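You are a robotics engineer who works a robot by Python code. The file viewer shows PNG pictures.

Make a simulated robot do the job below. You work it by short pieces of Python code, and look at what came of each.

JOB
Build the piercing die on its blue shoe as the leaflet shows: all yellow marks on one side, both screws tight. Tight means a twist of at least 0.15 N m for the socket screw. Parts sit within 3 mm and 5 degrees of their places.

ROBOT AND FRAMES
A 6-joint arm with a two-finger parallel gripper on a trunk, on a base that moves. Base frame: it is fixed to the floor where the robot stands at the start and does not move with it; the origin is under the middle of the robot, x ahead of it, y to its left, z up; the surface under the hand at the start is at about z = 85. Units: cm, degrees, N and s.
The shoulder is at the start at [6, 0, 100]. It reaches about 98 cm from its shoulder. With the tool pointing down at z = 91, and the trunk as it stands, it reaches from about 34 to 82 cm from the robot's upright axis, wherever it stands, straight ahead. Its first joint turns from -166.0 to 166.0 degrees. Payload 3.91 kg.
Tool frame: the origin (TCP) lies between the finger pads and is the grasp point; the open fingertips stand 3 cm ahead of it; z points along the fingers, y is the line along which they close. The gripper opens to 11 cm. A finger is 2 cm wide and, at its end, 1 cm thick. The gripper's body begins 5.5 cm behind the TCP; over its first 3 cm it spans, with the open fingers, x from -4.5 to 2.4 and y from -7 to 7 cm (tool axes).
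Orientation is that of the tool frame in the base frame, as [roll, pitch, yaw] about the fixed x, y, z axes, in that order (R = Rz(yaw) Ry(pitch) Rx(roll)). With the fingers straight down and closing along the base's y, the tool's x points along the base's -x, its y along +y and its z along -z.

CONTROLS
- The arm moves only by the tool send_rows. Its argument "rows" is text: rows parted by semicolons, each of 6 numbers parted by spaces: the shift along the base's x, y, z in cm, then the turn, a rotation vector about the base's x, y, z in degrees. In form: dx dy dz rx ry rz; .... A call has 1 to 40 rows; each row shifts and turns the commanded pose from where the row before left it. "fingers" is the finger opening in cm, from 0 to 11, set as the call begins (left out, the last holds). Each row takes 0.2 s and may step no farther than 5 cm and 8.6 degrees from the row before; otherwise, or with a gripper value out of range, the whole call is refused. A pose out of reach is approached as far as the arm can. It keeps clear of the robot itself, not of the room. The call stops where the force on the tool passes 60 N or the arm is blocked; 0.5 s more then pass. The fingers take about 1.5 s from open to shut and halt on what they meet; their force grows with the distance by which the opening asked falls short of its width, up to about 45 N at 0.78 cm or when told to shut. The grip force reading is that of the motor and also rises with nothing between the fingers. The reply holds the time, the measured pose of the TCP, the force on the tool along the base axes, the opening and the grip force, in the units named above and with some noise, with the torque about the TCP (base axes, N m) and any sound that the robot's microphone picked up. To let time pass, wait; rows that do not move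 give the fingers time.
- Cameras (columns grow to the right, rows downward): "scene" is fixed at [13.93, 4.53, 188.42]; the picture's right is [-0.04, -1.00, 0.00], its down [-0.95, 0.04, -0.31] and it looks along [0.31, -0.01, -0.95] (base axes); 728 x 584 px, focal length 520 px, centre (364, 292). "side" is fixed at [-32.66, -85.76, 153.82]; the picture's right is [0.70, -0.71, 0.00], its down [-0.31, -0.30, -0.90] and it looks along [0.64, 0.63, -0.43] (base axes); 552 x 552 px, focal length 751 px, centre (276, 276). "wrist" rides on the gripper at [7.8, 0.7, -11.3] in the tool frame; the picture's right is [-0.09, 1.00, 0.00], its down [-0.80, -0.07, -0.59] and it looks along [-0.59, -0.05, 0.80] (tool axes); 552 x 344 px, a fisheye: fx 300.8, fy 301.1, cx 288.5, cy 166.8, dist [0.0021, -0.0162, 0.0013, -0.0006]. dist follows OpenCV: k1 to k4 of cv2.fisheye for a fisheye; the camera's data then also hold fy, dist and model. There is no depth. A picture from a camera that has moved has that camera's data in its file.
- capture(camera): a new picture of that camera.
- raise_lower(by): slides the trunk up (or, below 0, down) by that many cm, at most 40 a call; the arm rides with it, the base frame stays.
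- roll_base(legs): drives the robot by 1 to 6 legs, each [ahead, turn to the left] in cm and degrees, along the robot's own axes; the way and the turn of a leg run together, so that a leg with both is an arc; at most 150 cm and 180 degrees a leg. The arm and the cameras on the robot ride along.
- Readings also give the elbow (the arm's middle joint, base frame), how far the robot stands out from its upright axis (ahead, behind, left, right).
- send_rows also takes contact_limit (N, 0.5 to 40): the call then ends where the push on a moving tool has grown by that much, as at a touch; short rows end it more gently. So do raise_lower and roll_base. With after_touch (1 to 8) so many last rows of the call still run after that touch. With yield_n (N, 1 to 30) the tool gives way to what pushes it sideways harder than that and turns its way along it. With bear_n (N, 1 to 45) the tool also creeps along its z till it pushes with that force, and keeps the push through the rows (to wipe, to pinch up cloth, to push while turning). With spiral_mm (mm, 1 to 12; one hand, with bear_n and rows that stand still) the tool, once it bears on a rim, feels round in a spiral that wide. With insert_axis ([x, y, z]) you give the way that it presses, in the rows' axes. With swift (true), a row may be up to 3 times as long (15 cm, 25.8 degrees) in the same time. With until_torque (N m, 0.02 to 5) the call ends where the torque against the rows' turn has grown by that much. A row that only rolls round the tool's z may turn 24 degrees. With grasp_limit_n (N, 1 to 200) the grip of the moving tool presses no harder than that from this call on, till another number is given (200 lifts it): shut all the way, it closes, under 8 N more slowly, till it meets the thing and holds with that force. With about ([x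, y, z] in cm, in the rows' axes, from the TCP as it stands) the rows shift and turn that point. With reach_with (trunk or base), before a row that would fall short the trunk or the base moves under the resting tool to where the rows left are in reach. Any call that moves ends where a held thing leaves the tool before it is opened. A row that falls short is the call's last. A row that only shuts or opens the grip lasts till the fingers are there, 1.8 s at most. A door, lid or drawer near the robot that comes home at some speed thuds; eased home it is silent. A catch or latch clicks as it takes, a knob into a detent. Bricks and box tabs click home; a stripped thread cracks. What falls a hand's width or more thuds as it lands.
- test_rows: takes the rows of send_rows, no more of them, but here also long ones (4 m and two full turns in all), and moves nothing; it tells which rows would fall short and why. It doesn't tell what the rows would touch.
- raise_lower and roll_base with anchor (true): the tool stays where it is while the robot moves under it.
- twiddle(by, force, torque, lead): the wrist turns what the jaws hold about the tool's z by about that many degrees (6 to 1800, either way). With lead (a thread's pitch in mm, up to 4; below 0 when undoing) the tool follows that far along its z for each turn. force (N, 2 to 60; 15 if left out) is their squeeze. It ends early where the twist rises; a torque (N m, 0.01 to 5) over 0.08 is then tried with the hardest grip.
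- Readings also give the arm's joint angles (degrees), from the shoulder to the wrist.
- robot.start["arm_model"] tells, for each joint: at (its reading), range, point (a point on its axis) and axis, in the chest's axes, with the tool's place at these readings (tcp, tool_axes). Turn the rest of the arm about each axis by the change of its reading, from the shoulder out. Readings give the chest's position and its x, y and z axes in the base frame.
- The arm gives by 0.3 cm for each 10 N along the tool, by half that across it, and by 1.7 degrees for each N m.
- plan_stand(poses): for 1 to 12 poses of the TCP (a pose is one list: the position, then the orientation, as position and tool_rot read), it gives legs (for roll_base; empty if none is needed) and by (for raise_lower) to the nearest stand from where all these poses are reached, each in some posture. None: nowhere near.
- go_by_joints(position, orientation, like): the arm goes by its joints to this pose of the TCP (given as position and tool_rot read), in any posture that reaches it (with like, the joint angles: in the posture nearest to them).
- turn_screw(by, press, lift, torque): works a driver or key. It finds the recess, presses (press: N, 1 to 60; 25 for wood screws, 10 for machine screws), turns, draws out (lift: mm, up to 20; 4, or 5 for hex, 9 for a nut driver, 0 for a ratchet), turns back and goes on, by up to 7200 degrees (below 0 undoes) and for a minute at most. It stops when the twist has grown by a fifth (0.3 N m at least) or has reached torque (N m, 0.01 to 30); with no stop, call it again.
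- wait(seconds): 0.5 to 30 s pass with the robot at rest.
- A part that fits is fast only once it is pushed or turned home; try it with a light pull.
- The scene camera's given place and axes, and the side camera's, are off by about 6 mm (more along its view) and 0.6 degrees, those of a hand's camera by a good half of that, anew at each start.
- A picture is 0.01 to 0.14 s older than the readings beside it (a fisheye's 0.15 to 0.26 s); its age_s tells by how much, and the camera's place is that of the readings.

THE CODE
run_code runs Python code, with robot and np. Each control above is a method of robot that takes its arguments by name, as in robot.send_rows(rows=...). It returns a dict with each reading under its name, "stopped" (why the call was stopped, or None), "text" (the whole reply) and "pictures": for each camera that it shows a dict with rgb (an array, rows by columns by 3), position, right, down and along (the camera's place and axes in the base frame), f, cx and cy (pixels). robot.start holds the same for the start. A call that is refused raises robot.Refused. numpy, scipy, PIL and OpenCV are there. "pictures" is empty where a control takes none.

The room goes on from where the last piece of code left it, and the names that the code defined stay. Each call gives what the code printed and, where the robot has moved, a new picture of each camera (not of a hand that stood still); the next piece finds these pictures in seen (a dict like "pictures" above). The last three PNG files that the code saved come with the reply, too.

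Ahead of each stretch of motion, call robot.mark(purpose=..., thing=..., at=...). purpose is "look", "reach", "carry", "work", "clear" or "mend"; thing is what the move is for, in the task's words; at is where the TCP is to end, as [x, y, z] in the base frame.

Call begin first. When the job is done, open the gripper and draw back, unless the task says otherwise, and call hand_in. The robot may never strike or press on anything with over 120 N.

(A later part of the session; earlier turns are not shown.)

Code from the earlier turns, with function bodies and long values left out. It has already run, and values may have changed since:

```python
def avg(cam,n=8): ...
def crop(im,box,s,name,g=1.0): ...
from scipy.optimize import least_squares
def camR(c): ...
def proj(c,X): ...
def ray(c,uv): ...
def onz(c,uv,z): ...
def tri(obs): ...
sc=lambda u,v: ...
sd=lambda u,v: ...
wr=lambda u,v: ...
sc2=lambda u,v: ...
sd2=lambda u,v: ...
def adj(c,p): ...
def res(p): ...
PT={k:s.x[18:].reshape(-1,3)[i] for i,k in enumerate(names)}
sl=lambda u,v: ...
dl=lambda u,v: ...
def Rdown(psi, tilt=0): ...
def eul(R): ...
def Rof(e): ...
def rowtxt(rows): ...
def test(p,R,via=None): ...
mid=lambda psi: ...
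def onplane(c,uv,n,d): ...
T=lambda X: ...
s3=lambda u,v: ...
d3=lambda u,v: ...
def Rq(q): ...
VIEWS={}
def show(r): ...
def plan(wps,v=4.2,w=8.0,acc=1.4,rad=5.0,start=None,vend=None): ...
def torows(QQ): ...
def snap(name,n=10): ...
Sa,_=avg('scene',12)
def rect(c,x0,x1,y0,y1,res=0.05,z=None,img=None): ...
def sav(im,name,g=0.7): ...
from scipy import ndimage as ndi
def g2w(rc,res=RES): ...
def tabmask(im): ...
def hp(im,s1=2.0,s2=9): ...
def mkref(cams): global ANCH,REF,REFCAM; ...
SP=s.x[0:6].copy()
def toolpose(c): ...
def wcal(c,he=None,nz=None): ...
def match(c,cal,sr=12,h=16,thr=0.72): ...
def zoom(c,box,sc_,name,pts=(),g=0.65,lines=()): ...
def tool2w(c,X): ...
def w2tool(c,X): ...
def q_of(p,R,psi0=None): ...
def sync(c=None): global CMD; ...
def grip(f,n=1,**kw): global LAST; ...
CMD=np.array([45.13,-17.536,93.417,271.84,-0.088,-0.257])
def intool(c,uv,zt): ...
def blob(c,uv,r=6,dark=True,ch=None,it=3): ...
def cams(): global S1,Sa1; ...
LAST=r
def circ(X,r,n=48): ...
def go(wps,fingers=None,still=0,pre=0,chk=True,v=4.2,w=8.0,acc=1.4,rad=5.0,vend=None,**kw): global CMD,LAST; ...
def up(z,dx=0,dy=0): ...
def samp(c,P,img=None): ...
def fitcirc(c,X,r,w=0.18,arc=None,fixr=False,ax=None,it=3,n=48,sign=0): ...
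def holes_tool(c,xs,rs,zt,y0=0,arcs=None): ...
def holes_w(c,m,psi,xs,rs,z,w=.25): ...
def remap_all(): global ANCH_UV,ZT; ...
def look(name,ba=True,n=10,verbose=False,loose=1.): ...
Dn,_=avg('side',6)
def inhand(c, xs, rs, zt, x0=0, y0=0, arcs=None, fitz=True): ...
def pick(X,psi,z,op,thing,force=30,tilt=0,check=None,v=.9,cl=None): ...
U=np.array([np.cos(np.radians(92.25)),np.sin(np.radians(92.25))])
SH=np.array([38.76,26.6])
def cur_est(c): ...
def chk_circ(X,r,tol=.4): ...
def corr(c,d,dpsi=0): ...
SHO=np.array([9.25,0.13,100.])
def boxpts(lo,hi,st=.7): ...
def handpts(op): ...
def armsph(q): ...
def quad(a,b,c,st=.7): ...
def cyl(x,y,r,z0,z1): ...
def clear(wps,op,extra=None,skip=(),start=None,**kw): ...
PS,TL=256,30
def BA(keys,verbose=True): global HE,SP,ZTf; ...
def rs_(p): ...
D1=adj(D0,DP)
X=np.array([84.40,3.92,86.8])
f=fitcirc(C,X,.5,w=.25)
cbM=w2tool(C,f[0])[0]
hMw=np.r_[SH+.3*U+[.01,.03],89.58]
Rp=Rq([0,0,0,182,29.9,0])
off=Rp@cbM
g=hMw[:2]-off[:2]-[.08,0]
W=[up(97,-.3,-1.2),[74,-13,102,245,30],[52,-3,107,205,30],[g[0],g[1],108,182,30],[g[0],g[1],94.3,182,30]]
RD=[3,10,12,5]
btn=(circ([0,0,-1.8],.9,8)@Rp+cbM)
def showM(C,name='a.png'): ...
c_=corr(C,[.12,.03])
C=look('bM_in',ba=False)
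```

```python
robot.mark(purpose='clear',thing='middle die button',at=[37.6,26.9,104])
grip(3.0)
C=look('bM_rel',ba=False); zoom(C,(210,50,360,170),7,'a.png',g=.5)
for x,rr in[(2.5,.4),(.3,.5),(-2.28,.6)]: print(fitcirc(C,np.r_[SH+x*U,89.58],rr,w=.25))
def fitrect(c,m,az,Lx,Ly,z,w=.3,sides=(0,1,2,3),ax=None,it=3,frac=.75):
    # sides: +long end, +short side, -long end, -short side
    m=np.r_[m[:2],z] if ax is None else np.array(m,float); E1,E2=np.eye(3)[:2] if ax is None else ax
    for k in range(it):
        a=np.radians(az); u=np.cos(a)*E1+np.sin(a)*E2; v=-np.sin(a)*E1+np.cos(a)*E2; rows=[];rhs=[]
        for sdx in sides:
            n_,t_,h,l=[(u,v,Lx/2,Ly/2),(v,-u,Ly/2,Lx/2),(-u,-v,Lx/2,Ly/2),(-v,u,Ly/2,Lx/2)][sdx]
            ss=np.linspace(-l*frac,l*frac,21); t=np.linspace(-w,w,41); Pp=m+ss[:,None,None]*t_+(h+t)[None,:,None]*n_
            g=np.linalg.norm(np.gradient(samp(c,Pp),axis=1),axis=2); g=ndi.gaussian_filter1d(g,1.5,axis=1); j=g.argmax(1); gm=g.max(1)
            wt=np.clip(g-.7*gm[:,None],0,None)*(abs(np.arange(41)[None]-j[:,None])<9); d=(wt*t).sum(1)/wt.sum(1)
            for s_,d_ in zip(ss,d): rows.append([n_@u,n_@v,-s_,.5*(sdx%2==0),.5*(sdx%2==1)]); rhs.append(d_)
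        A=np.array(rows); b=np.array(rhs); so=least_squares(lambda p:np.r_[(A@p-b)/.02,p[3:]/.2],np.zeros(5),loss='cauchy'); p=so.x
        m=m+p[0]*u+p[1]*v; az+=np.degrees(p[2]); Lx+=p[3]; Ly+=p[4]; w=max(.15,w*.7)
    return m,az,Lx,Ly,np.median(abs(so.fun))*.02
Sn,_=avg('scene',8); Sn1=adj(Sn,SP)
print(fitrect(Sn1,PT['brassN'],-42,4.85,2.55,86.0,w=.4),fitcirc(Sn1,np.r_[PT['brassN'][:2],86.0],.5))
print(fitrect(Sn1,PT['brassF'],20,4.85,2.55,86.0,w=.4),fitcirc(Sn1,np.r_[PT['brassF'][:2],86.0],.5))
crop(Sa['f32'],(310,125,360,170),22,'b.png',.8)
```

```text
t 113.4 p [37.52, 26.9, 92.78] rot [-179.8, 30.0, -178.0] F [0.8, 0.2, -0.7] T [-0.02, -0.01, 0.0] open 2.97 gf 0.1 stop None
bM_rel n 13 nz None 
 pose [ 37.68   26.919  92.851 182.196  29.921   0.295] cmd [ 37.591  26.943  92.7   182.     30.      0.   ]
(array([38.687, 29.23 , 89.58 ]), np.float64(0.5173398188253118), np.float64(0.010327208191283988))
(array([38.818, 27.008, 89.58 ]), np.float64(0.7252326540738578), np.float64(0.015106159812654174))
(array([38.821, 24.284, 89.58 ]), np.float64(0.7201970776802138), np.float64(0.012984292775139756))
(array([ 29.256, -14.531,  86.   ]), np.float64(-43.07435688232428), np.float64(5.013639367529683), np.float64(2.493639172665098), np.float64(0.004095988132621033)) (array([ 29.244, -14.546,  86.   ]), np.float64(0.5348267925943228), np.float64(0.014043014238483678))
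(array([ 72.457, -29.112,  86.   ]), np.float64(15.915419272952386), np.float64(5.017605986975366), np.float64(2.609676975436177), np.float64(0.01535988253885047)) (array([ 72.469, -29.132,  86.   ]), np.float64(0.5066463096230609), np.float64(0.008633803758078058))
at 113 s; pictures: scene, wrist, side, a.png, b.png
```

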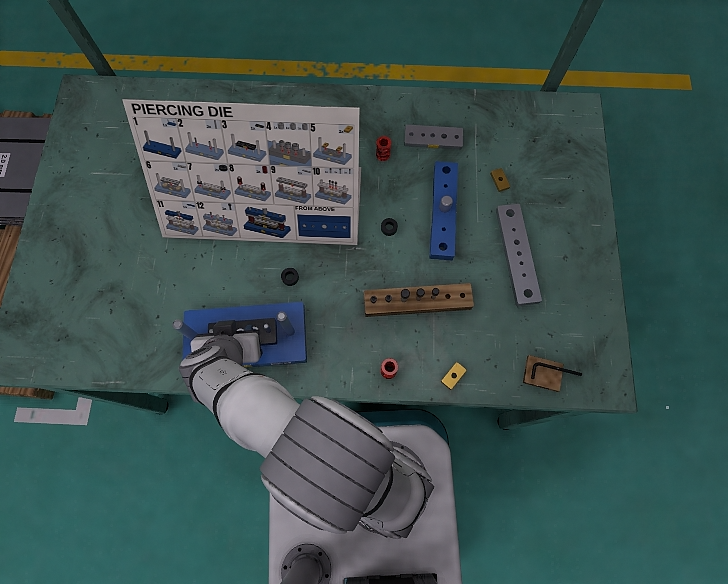

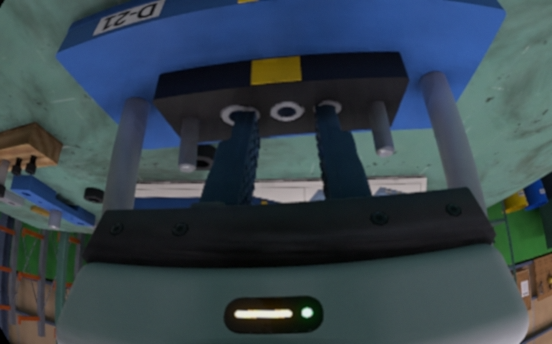

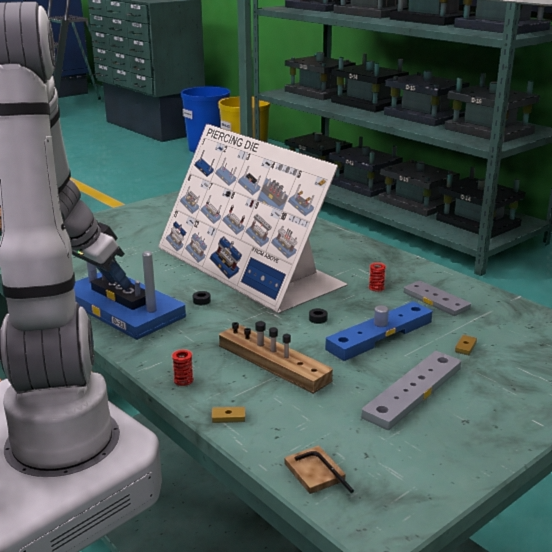

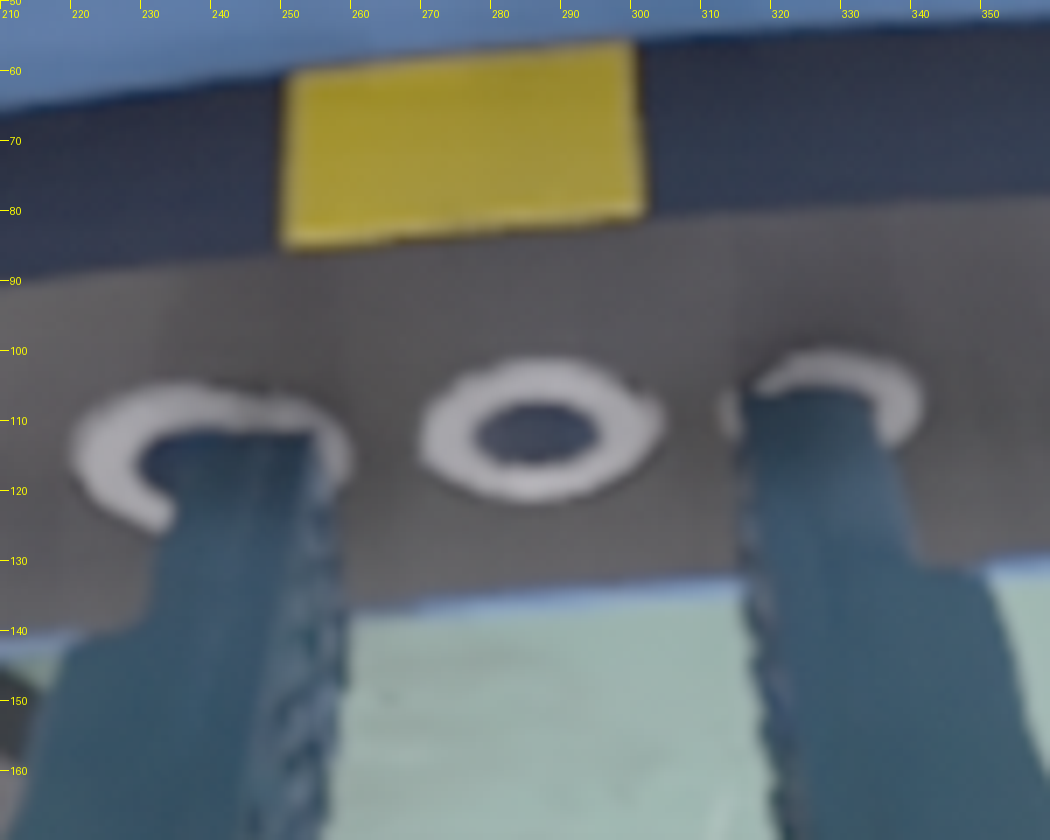

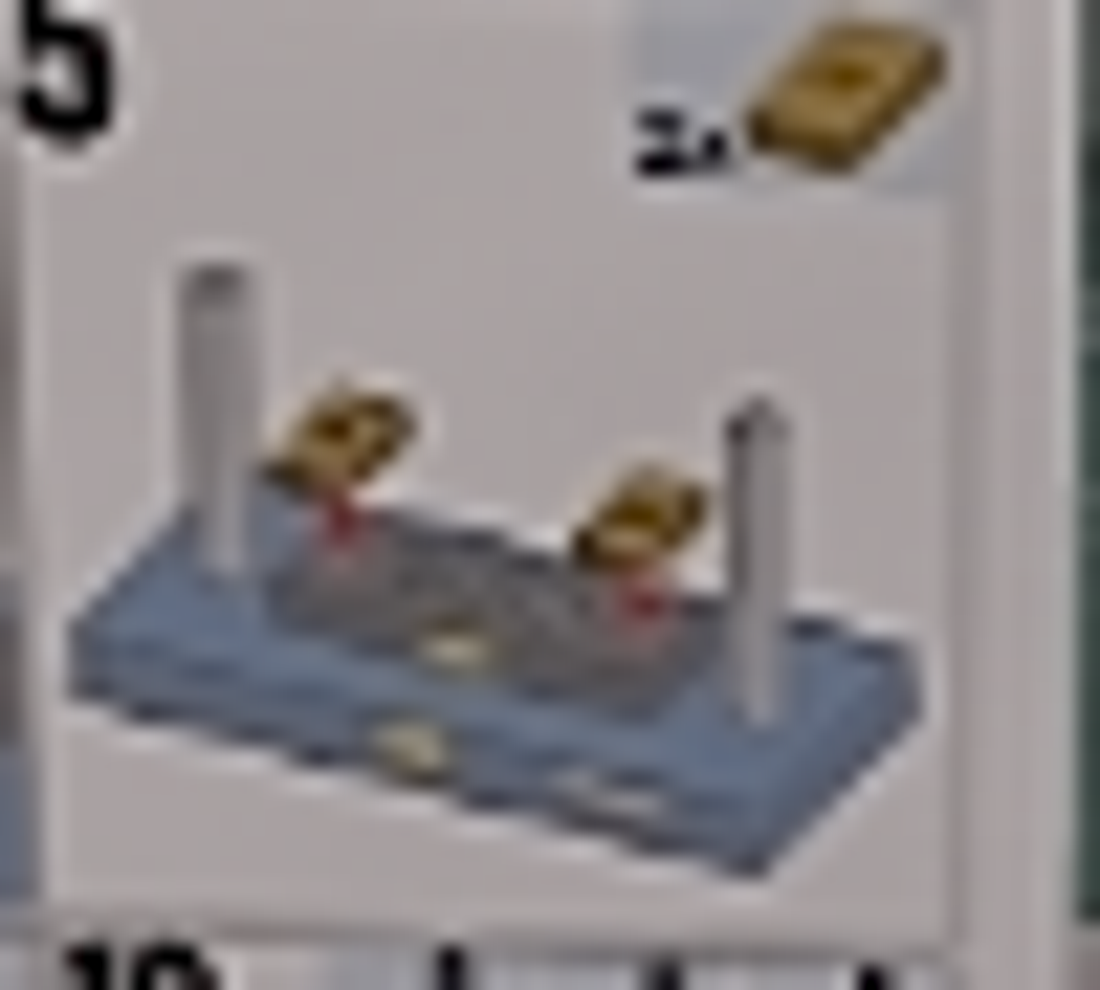

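```python
bn=np.array([29.25,-14.53,86.0])
robot.mark(purpose='reach',thing='first brass spacer',at=[bn[0],bn[1],88.25])
W=[up(107),[37,0,107,210,5],[bn[0],bn[1],100.2,226.9,0]]; RD=[3.5,15]
clear(W,7.2,rad=RD)
go([up(98)]+W,rad=[2]+RD,vend=.8,fingers=3.0) if False else None
QQ=plan(W,rad=RD,vend=.8); print(len(QQ))
go(W,rad=RD,vend=.8)
r=robot.raise_lower(by=-8); LAST=r; show(r); CMD[2]-=8; SHO[2]-=8; print(r['text'])
C=look('brN_pre',loose=2); print(fitrect(C,bn,-43.1,5,2.5,86.0,sides=(0,2,1) ),fitcirc(C,bn,.5)); zoom(C,(200,30,370,170),6,'a.png')
```

```text
{'postR': '3.6 hand at 0.04', 'postL': '2.8 hand at 0.04', 'dowels': '0.0 hand at 0.02'} D 32.3..39.5 rows 17 minz 89.6
19
t 117.5 p [29.31, -14.6, 100.23] rot [-180.0, 0.2, -133.0] F [-0.3, 0.2, 0.2] T [0.0, -0.03, -0.01] open 2.97 gf 0.0 stop None
t 119.1 p [29.38, -14.59, 92.43] rot [-179.9, 0.1, -132.9] F [1.1, 0.5, -0.2] T [-0.03, -0.02, -0.01] open 2.97 gf 0.0 stop None
clock: 119.1
position: [29.38, -14.59, 92.43]
tool_rot: [-179.9, 0.1, -132.9]
contact_force: [1.1, 0.5, -0.2]
ft_torque: [-0.03, -0.02, -0.01]
opening: 2.97
gripper_force: 0.0
joint angles: [36.2, -16.1, 0.0, 142.1, 0.0, 53.9, -83.2]
elbow: [3.25, 4.22, 131.33]
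trunk travel left (down, up): [-34.5, 26.5]
robot x, y, heading: [3.51, 0.14, 0.1]
stands out: [31.8, 26.0, 26.3, 26.3]
chest position: [3.27, 0.08, 92.02]
chest axes: [[1.0, 0.0, -0.0001], [0.0, 1.0, 0.0], [0.0001, 0.0, 1.0]]
stops so far: 1
scene [ 0.124 -0.575  0.153 -0.047 -0.134 -0.043] zt 85.006 HE [-0.111  0.092 -0.056  0.032 -0.075 -0.012]
brN_pre n 14 nz [ 0.003 -0.013  0.138  0.049  0.073 -0.072] 
 pose [ 29.26  -14.552  92.384 227.073  -0.07    0.202] cmd [ 29.25 -14.53  92.2  226.9    0.     0.  ]
(array([ 29.23 , -14.533,  86.   ]), np.float64(-43.49352602849726), np.float64(5.010310814449299), np.float64(2.5), np.float64(0.004180191274228415)) (array([ 29.233, -14.528,  86.   ]), np.float64(0.5319440340810738), np.float64(0.005193514511369743))
at 119 s; pictures: scene, wrist, side, a.png
```

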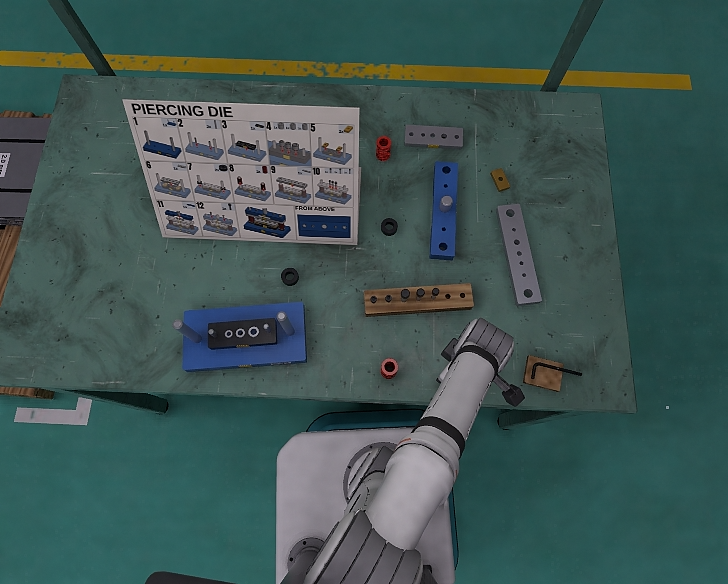

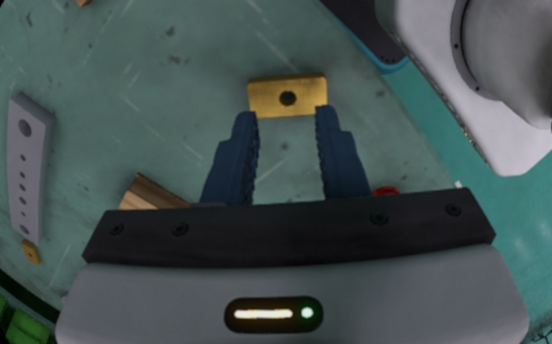

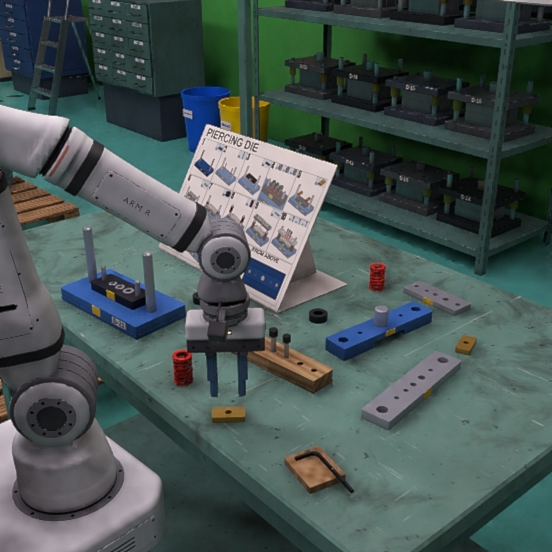

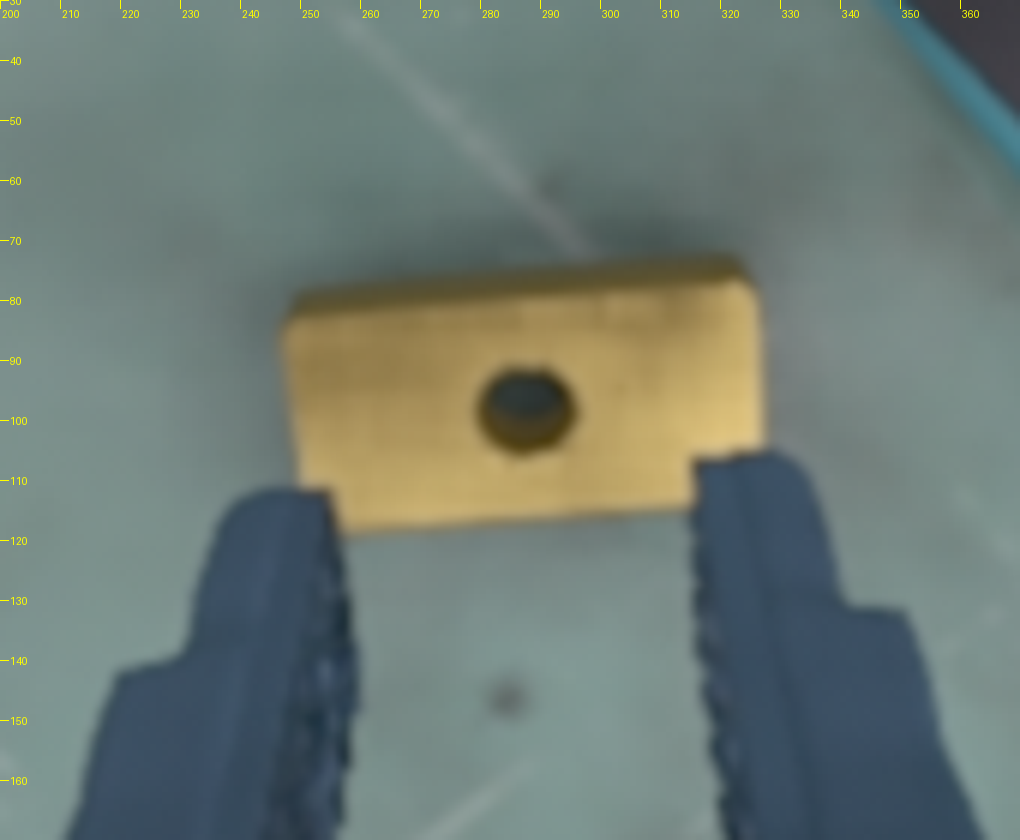

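```python
X=np.array([29.23,-14.53,86.0])
r=pick(X-[.05,0,0],226.5,88.2,7.0,'first brass spacer',30,check=chk_circ(X,.53),cl=8,v=.5)
assert 4.7<r['opening']<5.2
C=look('brN_grip',ba=False); zt=(LAST['position'][2]+C['tp'][2])/2-86.0
Xb,rr,e=fitcirc(C,tool2w(C,[0,0,zt])[0],.53,ax=C['tR'].T[:2],w=.25); cb=w2tool(C,Xb)[0]; print(cb,rr,e)
for k in ['bL_over','bL_rel','bL_in2','bS_over','bS_rel','die_rel','bM_over','bM_in']:
    c=wcal(VIEWS[k]); o=[k]
    for nm,x in(('R',-5.2),('L',5.2)):
        P_=np.r_[SH+x*U,92.1]; uv=proj(c,P_)[0]
        if 10<uv[1]<195: f=fitcirc(c,P_,.45,w=.15); o+=[nm,f[0],round(f[1],3),round(f[2],4)]
    print(*o)
t=SH-5.2*U+[0,.02]; g=t+cb[0]*U-[.1,0]
W=[up(106),[g[0]-1,g[1]-2,107.5,270],[g[0],g[1],103,272.2],[g[0],g[1],96.4,272.2]]; RD=[7,4,2]
clear(W,5,extra=boxpts([-1.25,-2.5,2.2],[1.25,2.5,3.2]),rad=RD)
robot.mark(purpose='carry',thing='first brass spacer',at=[t[0],t[1],92.8])
go(W,rad=RD,vend=.4,still=3)
C=look('brN_over'); zoom(C,(200,10,370,200),6,'a.png',lines=[proj(C,circ(np.r_[t,92.1],.45)),proj(C,tool2w(C,circ(cb,.53)))],g=.5)
Dn,_=avg('side',6); zoom(Dn,(100,235,180,315),12,'b.png')
```

```text
t 121.4 p [29.09, -14.63, 88.32] rot [-179.9, 0.0, -133.5] F [0.0, 0.5, 0.2] T [-0.02, 0.0, 0.01] open 6.98 gf 0.1 stop None
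check [ 29.276 -14.464  86.   ] 0.5245202174019354 0.006517682721059792
t 122.6 p [29.09, -14.63, 88.3] rot [-179.9, 0.0, -133.5] F [0.2, 0.1, 0.7] T [0.01, -0.01, -0.02] open 4.94 gf 25.3 stop None
brN_grip n 10 nz None 
 pose [ 29.061 -14.598  88.37  226.745  -0.015   0.169] cmd [ 29.18 -14.53  88.2  226.5    0.     0.  ]
[-0.202  0.012  2.335] 0.5293913427040146 0.0066110280798624115
bL_over R [38.989 21.28  92.1  ] 0.38 0.0232
bL_rel R [39.039 21.355 92.1  ] 0.434 0.0246
bL_in2 R [39.055 21.183 92.1  ] 0.425 0.0186
bS_over L [38.556 31.762 92.1  ] 0.513 0.0104
bS_rel L [38.551 31.736 92.1  ] 0.511 0.0063
die_rel L [38.531 31.794 92.1  ] 0.52 0.0037
bM_over R [38.935 21.492 92.1  ] 0.424 0.0179 L [38.486 31.84  92.1  ] 0.502 0.0168
bM_in R [39.074 21.558 92.1  ] 0.52 0.0151 L [38.592 31.897 92.1  ] 0.509 0.0199
{'postR': '1.7 hand at 0.82', 'dowels': '1.0 hand at 0.98'} D 29.8..49.1 rows 18 minz 85.0
Traceback (most recent call last):
  File "code49", line 17, in <module>
    go(W,rad=RD,vend=.4,still=3)
    ~~^^^^^^^^^^^^^^^^^^^^^^^^^^
  File "code19", line 10, in go
    if 'every row is in reach' not in t: raise Exception(t)
                                         ^^^^^^^^^^^^^^^^^^
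Exception: would fall short: row 6, 7, 8, 9, 10, 11, 12, 13, 14, 15 (row 6: the arm would meet the robot's body; short by 3.2 cm and 3.0 degrees; another posture of the arm reaches the last pose; with reach_with the robot looks for a place from which the rows are in reach)
at 123 s; pictures: scene, wrist, side
```

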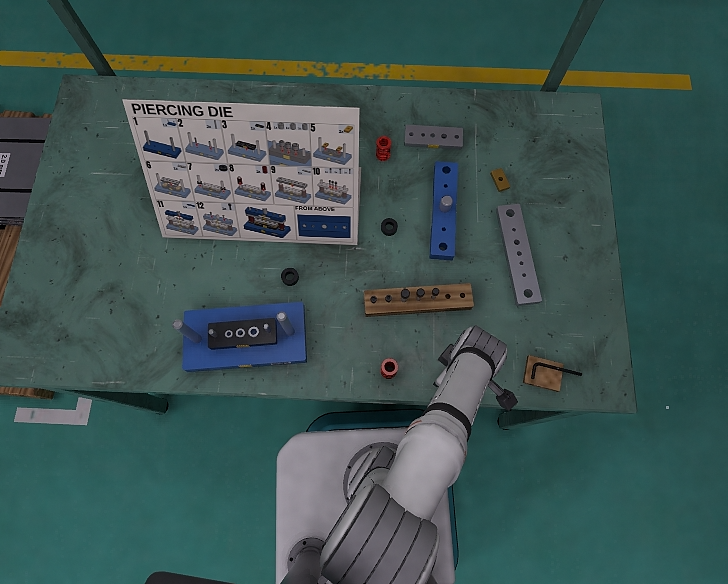

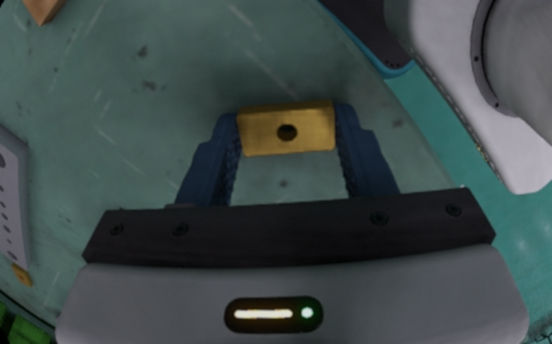

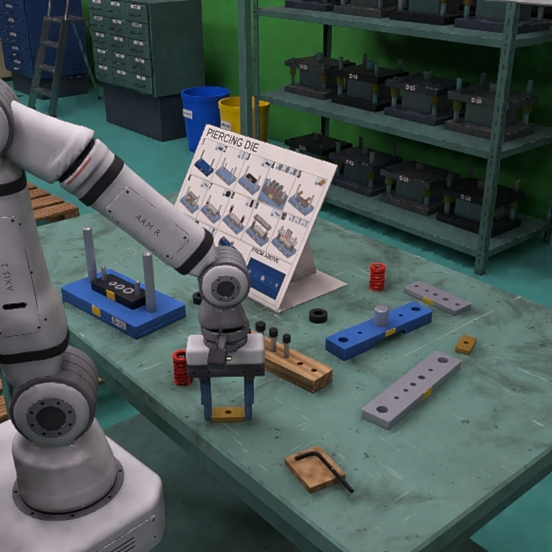

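```python
W=[up(94),[39,-6,103,245],[g[0]+1,g[1]-3,108,270],[g[0],g[1],104,272.2],[g[0],g[1],96.4,272.2]]; RD=[3,8,4,2]
clear(W,5,extra=boxpts([-1.25,-2.5,2.2],[1.25,2.5,3.2]),rad=RD)
robot.mark(purpose='carry',thing='first brass spacer',at=[t[0],t[1],92.8])
go(W,rad=RD,vend=.4,still=3)
C=look('brN_over'); zoom(C,(200,10,370,200),6,'a.png',lines=[proj(C,circ(np.r_[t,92.1],.45)),proj(C,tool2w(C,circ(cb,.53)))],g=.5)
Dn,_=avg('side',6); zoom(Dn,(100,235,180,315),12,'b.png')
```

```text
{'postR': '1.7 hand at 0.81', 'dowels': '1.0 hand at 0.98'} D 29.8..49.9 rows 17 minz 85.0
t 127.5 p [38.79, 21.15, 96.48] rot [-179.9, -0.1, -88.0] F [-0.2, 0.2, -0.8] T [0.02, 0.0, -0.03] open 4.94 gf 24.8 stop None
scene [ 0.131 -0.562  0.151 -0.051 -0.132 -0.05 ] zt 85.005 HE [-0.111  0.093 -0.052  0.024 -0.073 -0.002]
brN_over n 11 nz [-0.05  -0.037  0.01  -0.018  0.013  0.021] 
 pose [ 38.9    21.153  96.457 272.09   -0.2     0.1  ] cmd [ 38.872  21.222  96.4   272.2     0.      0.   ]
at 128 s; pictures: scene, wrist, side, a.png, b.png
```

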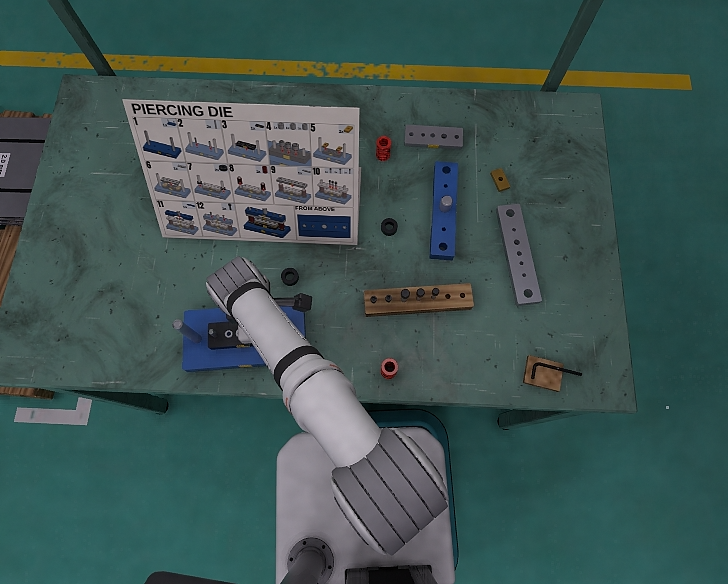

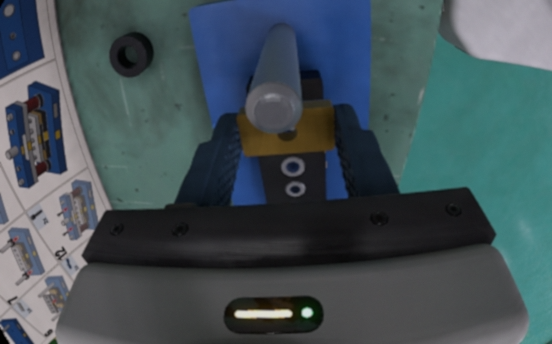

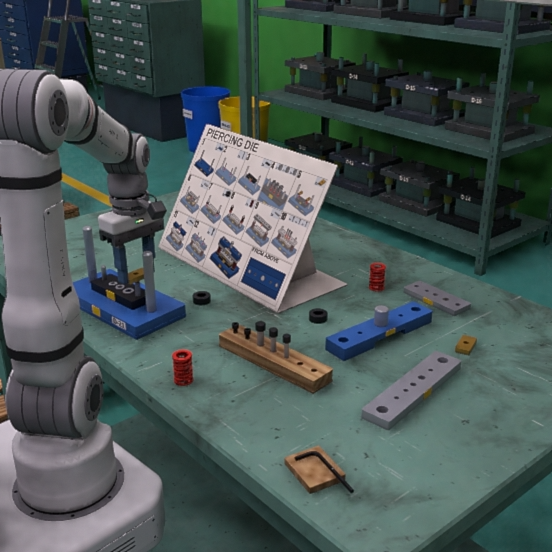

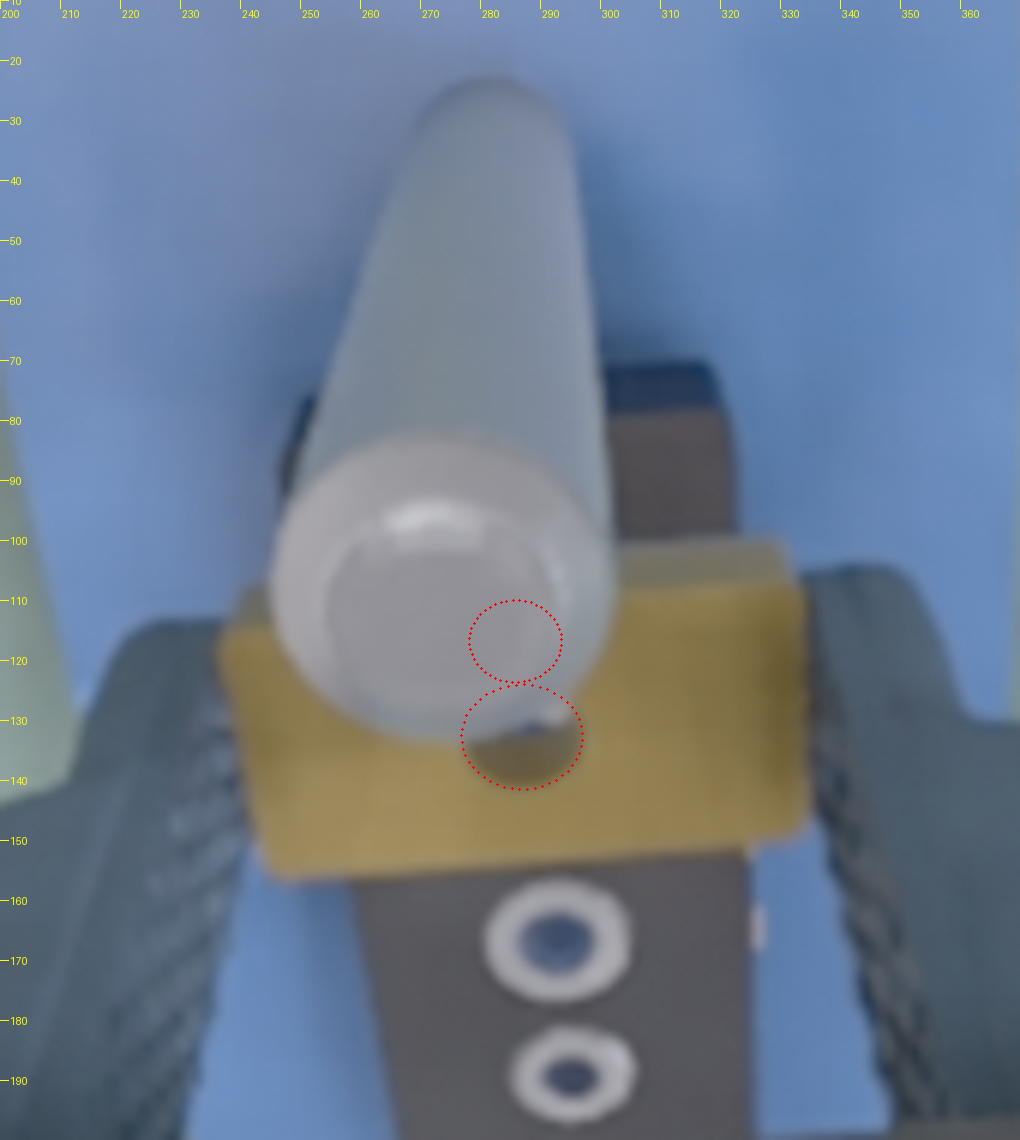

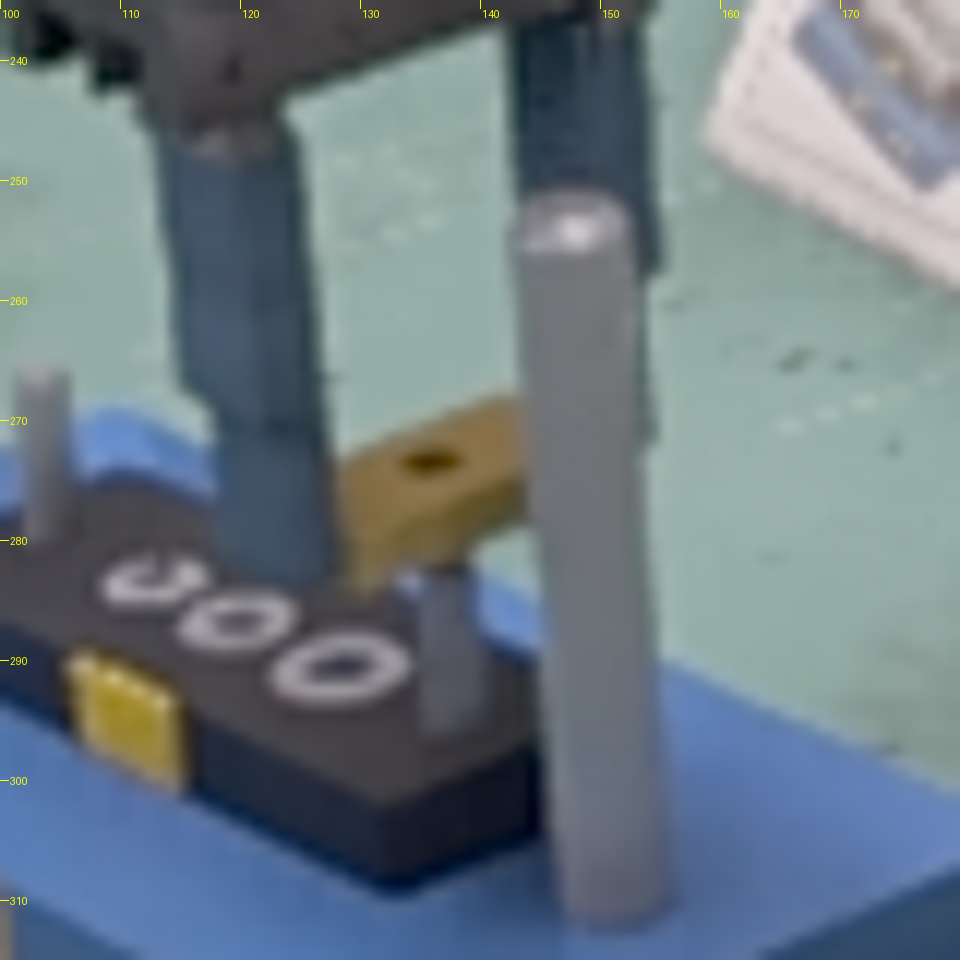

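```python
def postfit(c,xy,z=99.1,arc=None):
    # outer rim of the chamfered top: radius 0.8; solve height from its size
    for i in range(4):
        X,r,e=fitcirc(c,np.r_[xy[:2],z],.8,w=.14 if i==0 else .08,arc=arc); o=c['position']; X=o+(X-o)*.8/r; xy,z=X[:2],X[2]
    return X,r,e
for k,nm,xy,arc in[('brN_over','R',[39.12,17.42],(-20,200)),('dw2_hole2','R',[39.12,17.42],(-30,180)),('dw2_in','R',[39.12,17.42],(-30,180)),('dw1_in','L',[38.4,35.8],(160,360)),('bS_rel','L',[38.4,35.8],(170,370))]:
    c=wcal(VIEWS[k]); print(k,nm,postfit(c,xy,99.1,arc),fitcirc(c,np.r_[xy,99.1],.8,w=.14,arc=arc))
for x,rr in[(2.5,.4),(.3,.5)]: print(fitcirc(C,np.r_[SH+x*U,89.58],rr,w=.2),SH+x*U)
print('brass hole',tool2w(C,cb),fitcirc(C,tool2w(C,cb)[0],.53,arc=(30,130),fixr=True))
print(proj(D1,tool2w(C,cb)),proj(D1,[[38.97,21.42,91.5],[38.97,21.42,89.58],[39.12,17.42,99.3],[38.86,24.35,89.58],[38.77,26.95,89.58]]))
```

```text
brN_over R (array([39.274, 17.927, 98.571]), np.float64(0.7999982040843678), np.float64(0.014082220693243497)) (array([39.209, 17.619, 99.1  ]), np.float64(0.7859531291933924), np.float64(0.010193919626526937))
dw2_hole2 R (array([39.501, 17.862, 98.383]), np.float64(0.7999998150826402), np.float64(0.007152331084190555)) (array([39.299, 17.601, 99.1  ]), np.float64(0.7448235101101299), np.float64(0.007325355567578462))
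dw2_in R (array([38.737, 17.048, 99.989]), np.float64(0.800022324490203), np.float64(0.008296980400984921)) (array([39.174, 17.504, 99.1  ]), np.float64(0.8872085147883477), np.float64(0.008673947509420837))
dw1_in L (array([38.505, 35.798, 99.318]), np.float64(0.7999406073611958), np.float64(0.014150681962966205)) (array([38.409, 35.669, 99.1  ]), np.float64(0.8251278645209427), np.float64(0.012179298593929024))
bS_rel L (array([38.458, 35.695, 99.143]), np.float64(0.7999997535589004), np.float64(0.012905256788420605)) (array([38.455, 35.692, 99.1  ]), np.float64(0.8088480396575101), np.float64(0.012293914349017276))
(array([38.684, 29.193, 89.58 ]), np.float64(0.3740724326974332), np.float64(0.0059009158118578375)) [38.662 29.098]
(array([38.781, 26.96 , 89.58 ]), np.float64(0.4904354852127118), np.float64(0.009773107605719375)) [38.748 26.9  ]
brass hole [[38.885 21.346 94.121]] (array([38.886, 21.324, 94.121]), 0.53, np.float64(0.001887884769402659))
[[135.867 273.884]] [[137.153 286.282]
 [137.98  295.426]
 [147.581 253.919]
 [128.348 290.757]
 [120.032 286.698]]
at 128 s; pictures: none, as the robot has not moved
```

```python
SH=np.array([38.78,26.63])
c_=corr(C,[.125,.09])
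r=go([[c_[0],c_[1],95.9,272.25],[c_[0],c_[1],92.4,272.25]],v=.35,acc=.3,rad=.1,contact_limit=9)
C=look('brN_in',ba=False)
Dn,_=avg('side',6); zoom(Dn,(100,235,180,315),12,'b.png')
```

```text
err [-0.016 -0.07 ] want [38.981 21.242] cmd [38.951 21.304]
t 130.9 p [38.96, 21.36, 92.9] rot [-179.9, -0.1, -88.0] F [0.0, 0.6, 0.4] T [0.03, -0.04, -0.04] open 4.94 gf 25.9 stop stopped in row 13: the force on the tool changed by as much as was asked; the commanded pose now lies on the row's line, as far along as the tool got
brN_in n 7 nz None 
 pose [ 39.005  21.261  92.858 272.117  -0.03    0.175] cmd [ 38.951  21.304  92.901 272.25    0.      0.   ]
at 131 s; pictures: scene, wrist, side, b.png
```

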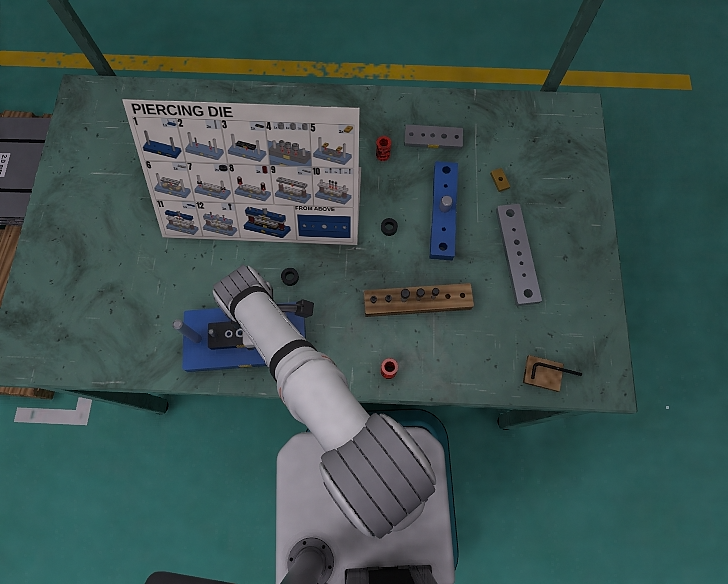

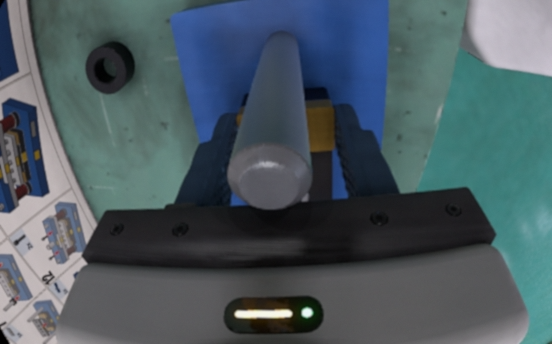

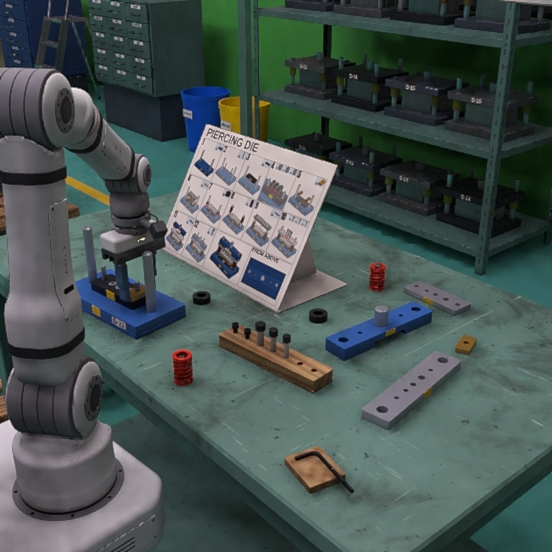

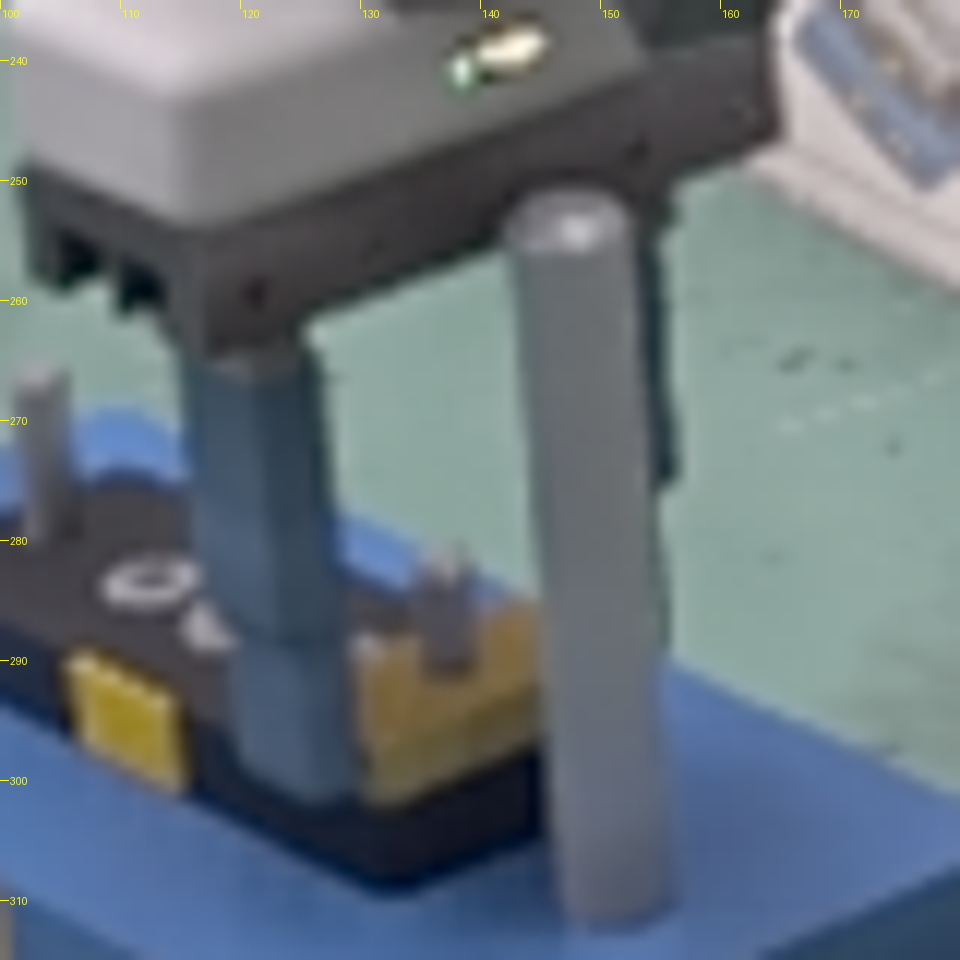

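```python
robot.mark(purpose='clear',thing='first brass spacer',at=[38.95,21.3,104])
grip(7.0)
bf=np.array([72.465,-29.125,86.0])
W=[up(107),[bf[0]-5,bf[1]+5,102,115],[bf[0],bf[1],96,105.9],[bf[0],bf[1],92,105.9]]; RD=[3,8,2]
clear(W,7,rad=RD)
robot.mark(purpose='reach',thing='second brass spacer',at=[bf[0],bf[1],88.25])
go(W,rad=RD,vend=.5,still=3)
C=look('brF_pre'); f=fitrect(C,bf,15.9,5,2.5,86.0,sides=(0,2,3)); print(f,fitcirc(C,bf,.5)); zoom(C,(200,30,370,170),6,'a.png')
```

```text
t 131.6 p [38.96, 21.36, 92.88] rot [-179.9, -0.1, -88.0] F [0.7, 1.4, -0.1] T [0.0, -0.02, 0.0] open 7.01 gf 0.0 stop None
{'postR': '0.7 hand at 0.00', 'dowels': '3.0 hand at 0.02'} D 42.3..73.4 rows 29 minz 89.0
t 138.5 p [72.42, -29.27, 92.11] rot [180.0, 0.0, 105.8] F [-0.6, 1.1, -0.5] T [0.0, 0.02, 0.0] open 7.01 gf 0.2 stop None
scene [ 0.112 -0.563  0.144 -0.048 -0.142 -0.055] zt 85.004 HE [-0.111  0.098 -0.05   0.028 -0.069  0.005]
brF_pre n 24 nz [ 0.025  0.009 -0.06   0.002  0.038 -0.023] 
 pose [ 72.454 -29.236  92.036 105.856  -0.031  -0.122] cmd [ 72.465 -29.125  92.    105.9     0.      0.   ]
(array([ 72.485, -29.181,  86.   ]), np.float64(16.03777243771222), np.float64(4.996847274870132), np.float64(2.5), np.float64(0.005394771713827191)) (array([ 72.467, -29.133,  86.   ]), np.float64(0.5120368209915112), np.float64(0.0040722114693346745))
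at 139 s; pictures: scene, wrist, side, a.png
```

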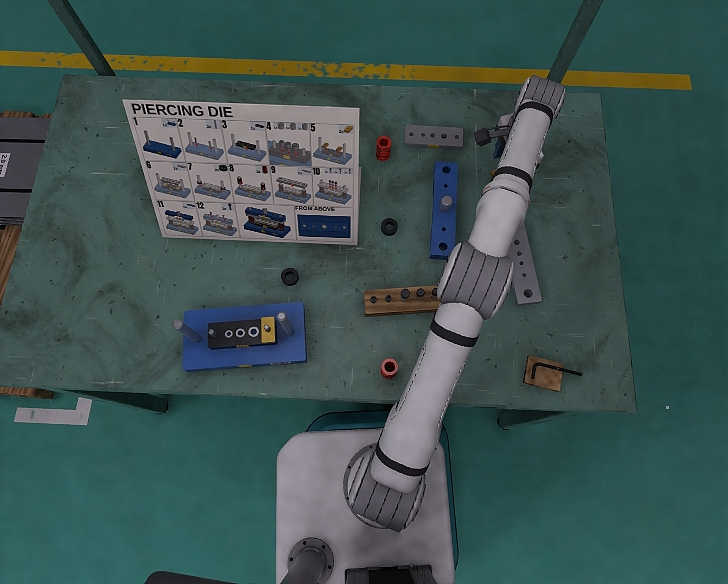

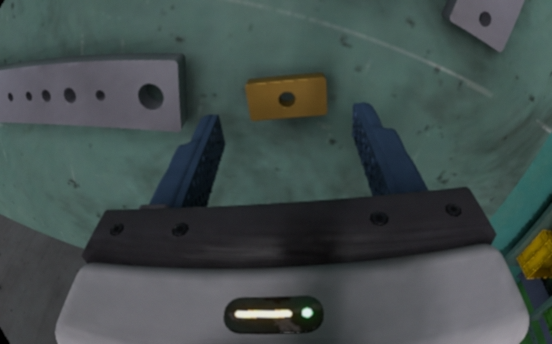

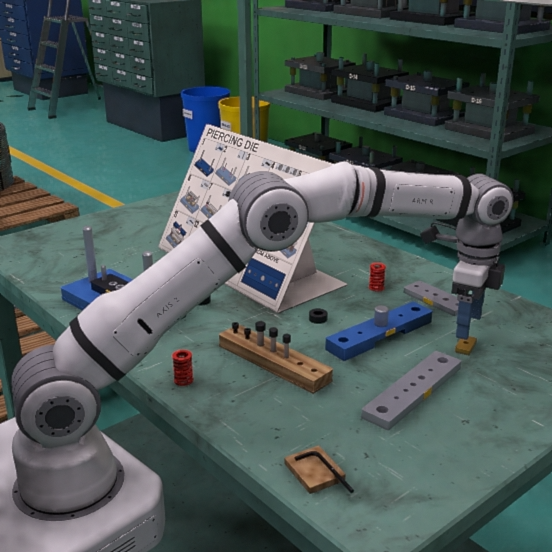

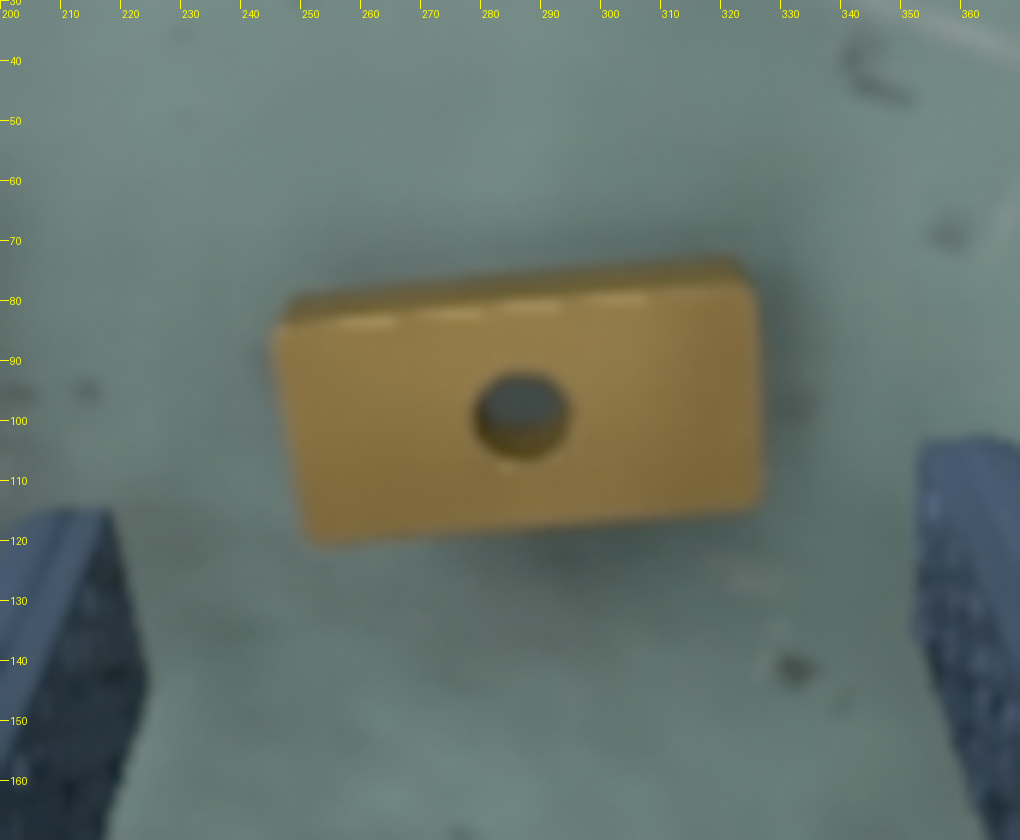

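```python
X=np.array([72.47,-29.14,86.0])
r=pick(X+[.03,-.05,0],106.0,88.2,7.0,'second brass spacer',30,check=chk_circ(X,.52),cl=8,v=.5)
assert 4.7<r['opening']<5.2
C=look('brF_grip',ba=False); zt=(LAST['position'][2]+C['tp'][2])/2-86.0
Xb,rr,e=fitcirc(C,tool2w(C,[0,0,zt])[0],.53,ax=C['tR'].T[:2],w=.25); cb=w2tool(C,Xb)[0]; print(cb,rr,e)
t=SH+5.2*U; g=t-cb[0]*U-[.05,0]
W=[up(95,-1,0),[52,0,106,98],[g[0]+1,g[1]-2,107.5,92.5],[g[0],g[1],103,92.25],[g[0],g[1],96.4,92.25]]; RD=[3,10,4,2]
clear(W,5,extra=boxpts([-1.25,-2.5,2.2],[1.25,2.5,3.2]),rad=RD)
robot.mark(purpose='carry',thing='second brass spacer',at=[t[0],t[1],92.8])
go(W,rad=RD,vend=.4,still=3)
C=look('brF_over'); zoom(C,(200,10,370,200),6,'a.png',lines=[proj(C,circ(np.r_[t,92.1],.45)),proj(C,tool2w(C,circ(cb,.53)))],g=.5)
for x,rr in[(-2.28,.6),(.3,.5)]: print(fitcirc(C,np.r_[SH+x*U,89.58],rr,w=.2),SH+x*U)
print('brass hole',tool2w(C,cb),t)
```

```text
t 140.8 p [72.46, -29.26, 88.31] rot [180.0, -0.1, 105.8] F [0.3, 0.0, 0.8] T [-0.01, -0.04, -0.01] open 7.01 gf 0.0 stop None
check [ 72.416 -28.932  86.   ] 0.5130538677283633 0.005511865867840691
t 142.1 p [72.51, -29.28, 88.34] rot [180.0, -0.1, 105.8] F [-0.7, -0.1, 0.4] T [0.01, 0.01, -0.02] open 4.93 gf 26.7 stop None
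brF_grip n 20 nz None 
 pose [ 72.647 -29.237  88.324 105.802  -0.037  -0.099] cmd [ 72.5  -29.19  88.2  106.     0.     0.  ]
[0.243 0.012 2.332] 0.5120468522665147 0.0032302199072296958
{'postR': '4.8 hand at 0.70', 'postL': '2.2 hand at 0.97', 'shank': '5.1 hand at 0.25', 'dowels': '1.0 hand at 0.99'} D 49.7..72.1 rows 24 minz 85.0
t 148.2 p [38.68, 31.33, 96.37] rot [-180.0, -0.1, 92.1] F [0.9, 1.2, -0.7] T [-0.01, -0.04, 0.02] open 4.93 gf 26.4 stop None
scene [ 0.087 -0.592  0.13  -0.033 -0.158 -0.049] zt 85.004 HE [-0.112  0.093 -0.053  0.026 -0.07  -0.005]
brF_over n 12 nz [-0.035 -0.033  0.06  -0.015  0.022  0.022] 
 pose [38.709 31.336 96.386 92.195 -0.161  0.034] cmd [38.535 31.583 96.4   92.25   0.     0.   ]
(array([38.906, 24.363, 89.58 ]), np.float64(0.5845722736902504), np.float64(0.005503430436335166)) [38.87  24.352]
(array([38.79 , 26.945, 89.58 ]), np.float64(0.494264553194291), np.float64(0.006118502911290025)) [38.768 26.93 ]
brass hole [[38.71  31.585 94.054]] [38.576 31.826]
at 148 s; pictures: scene, wrist, side, a.png
```

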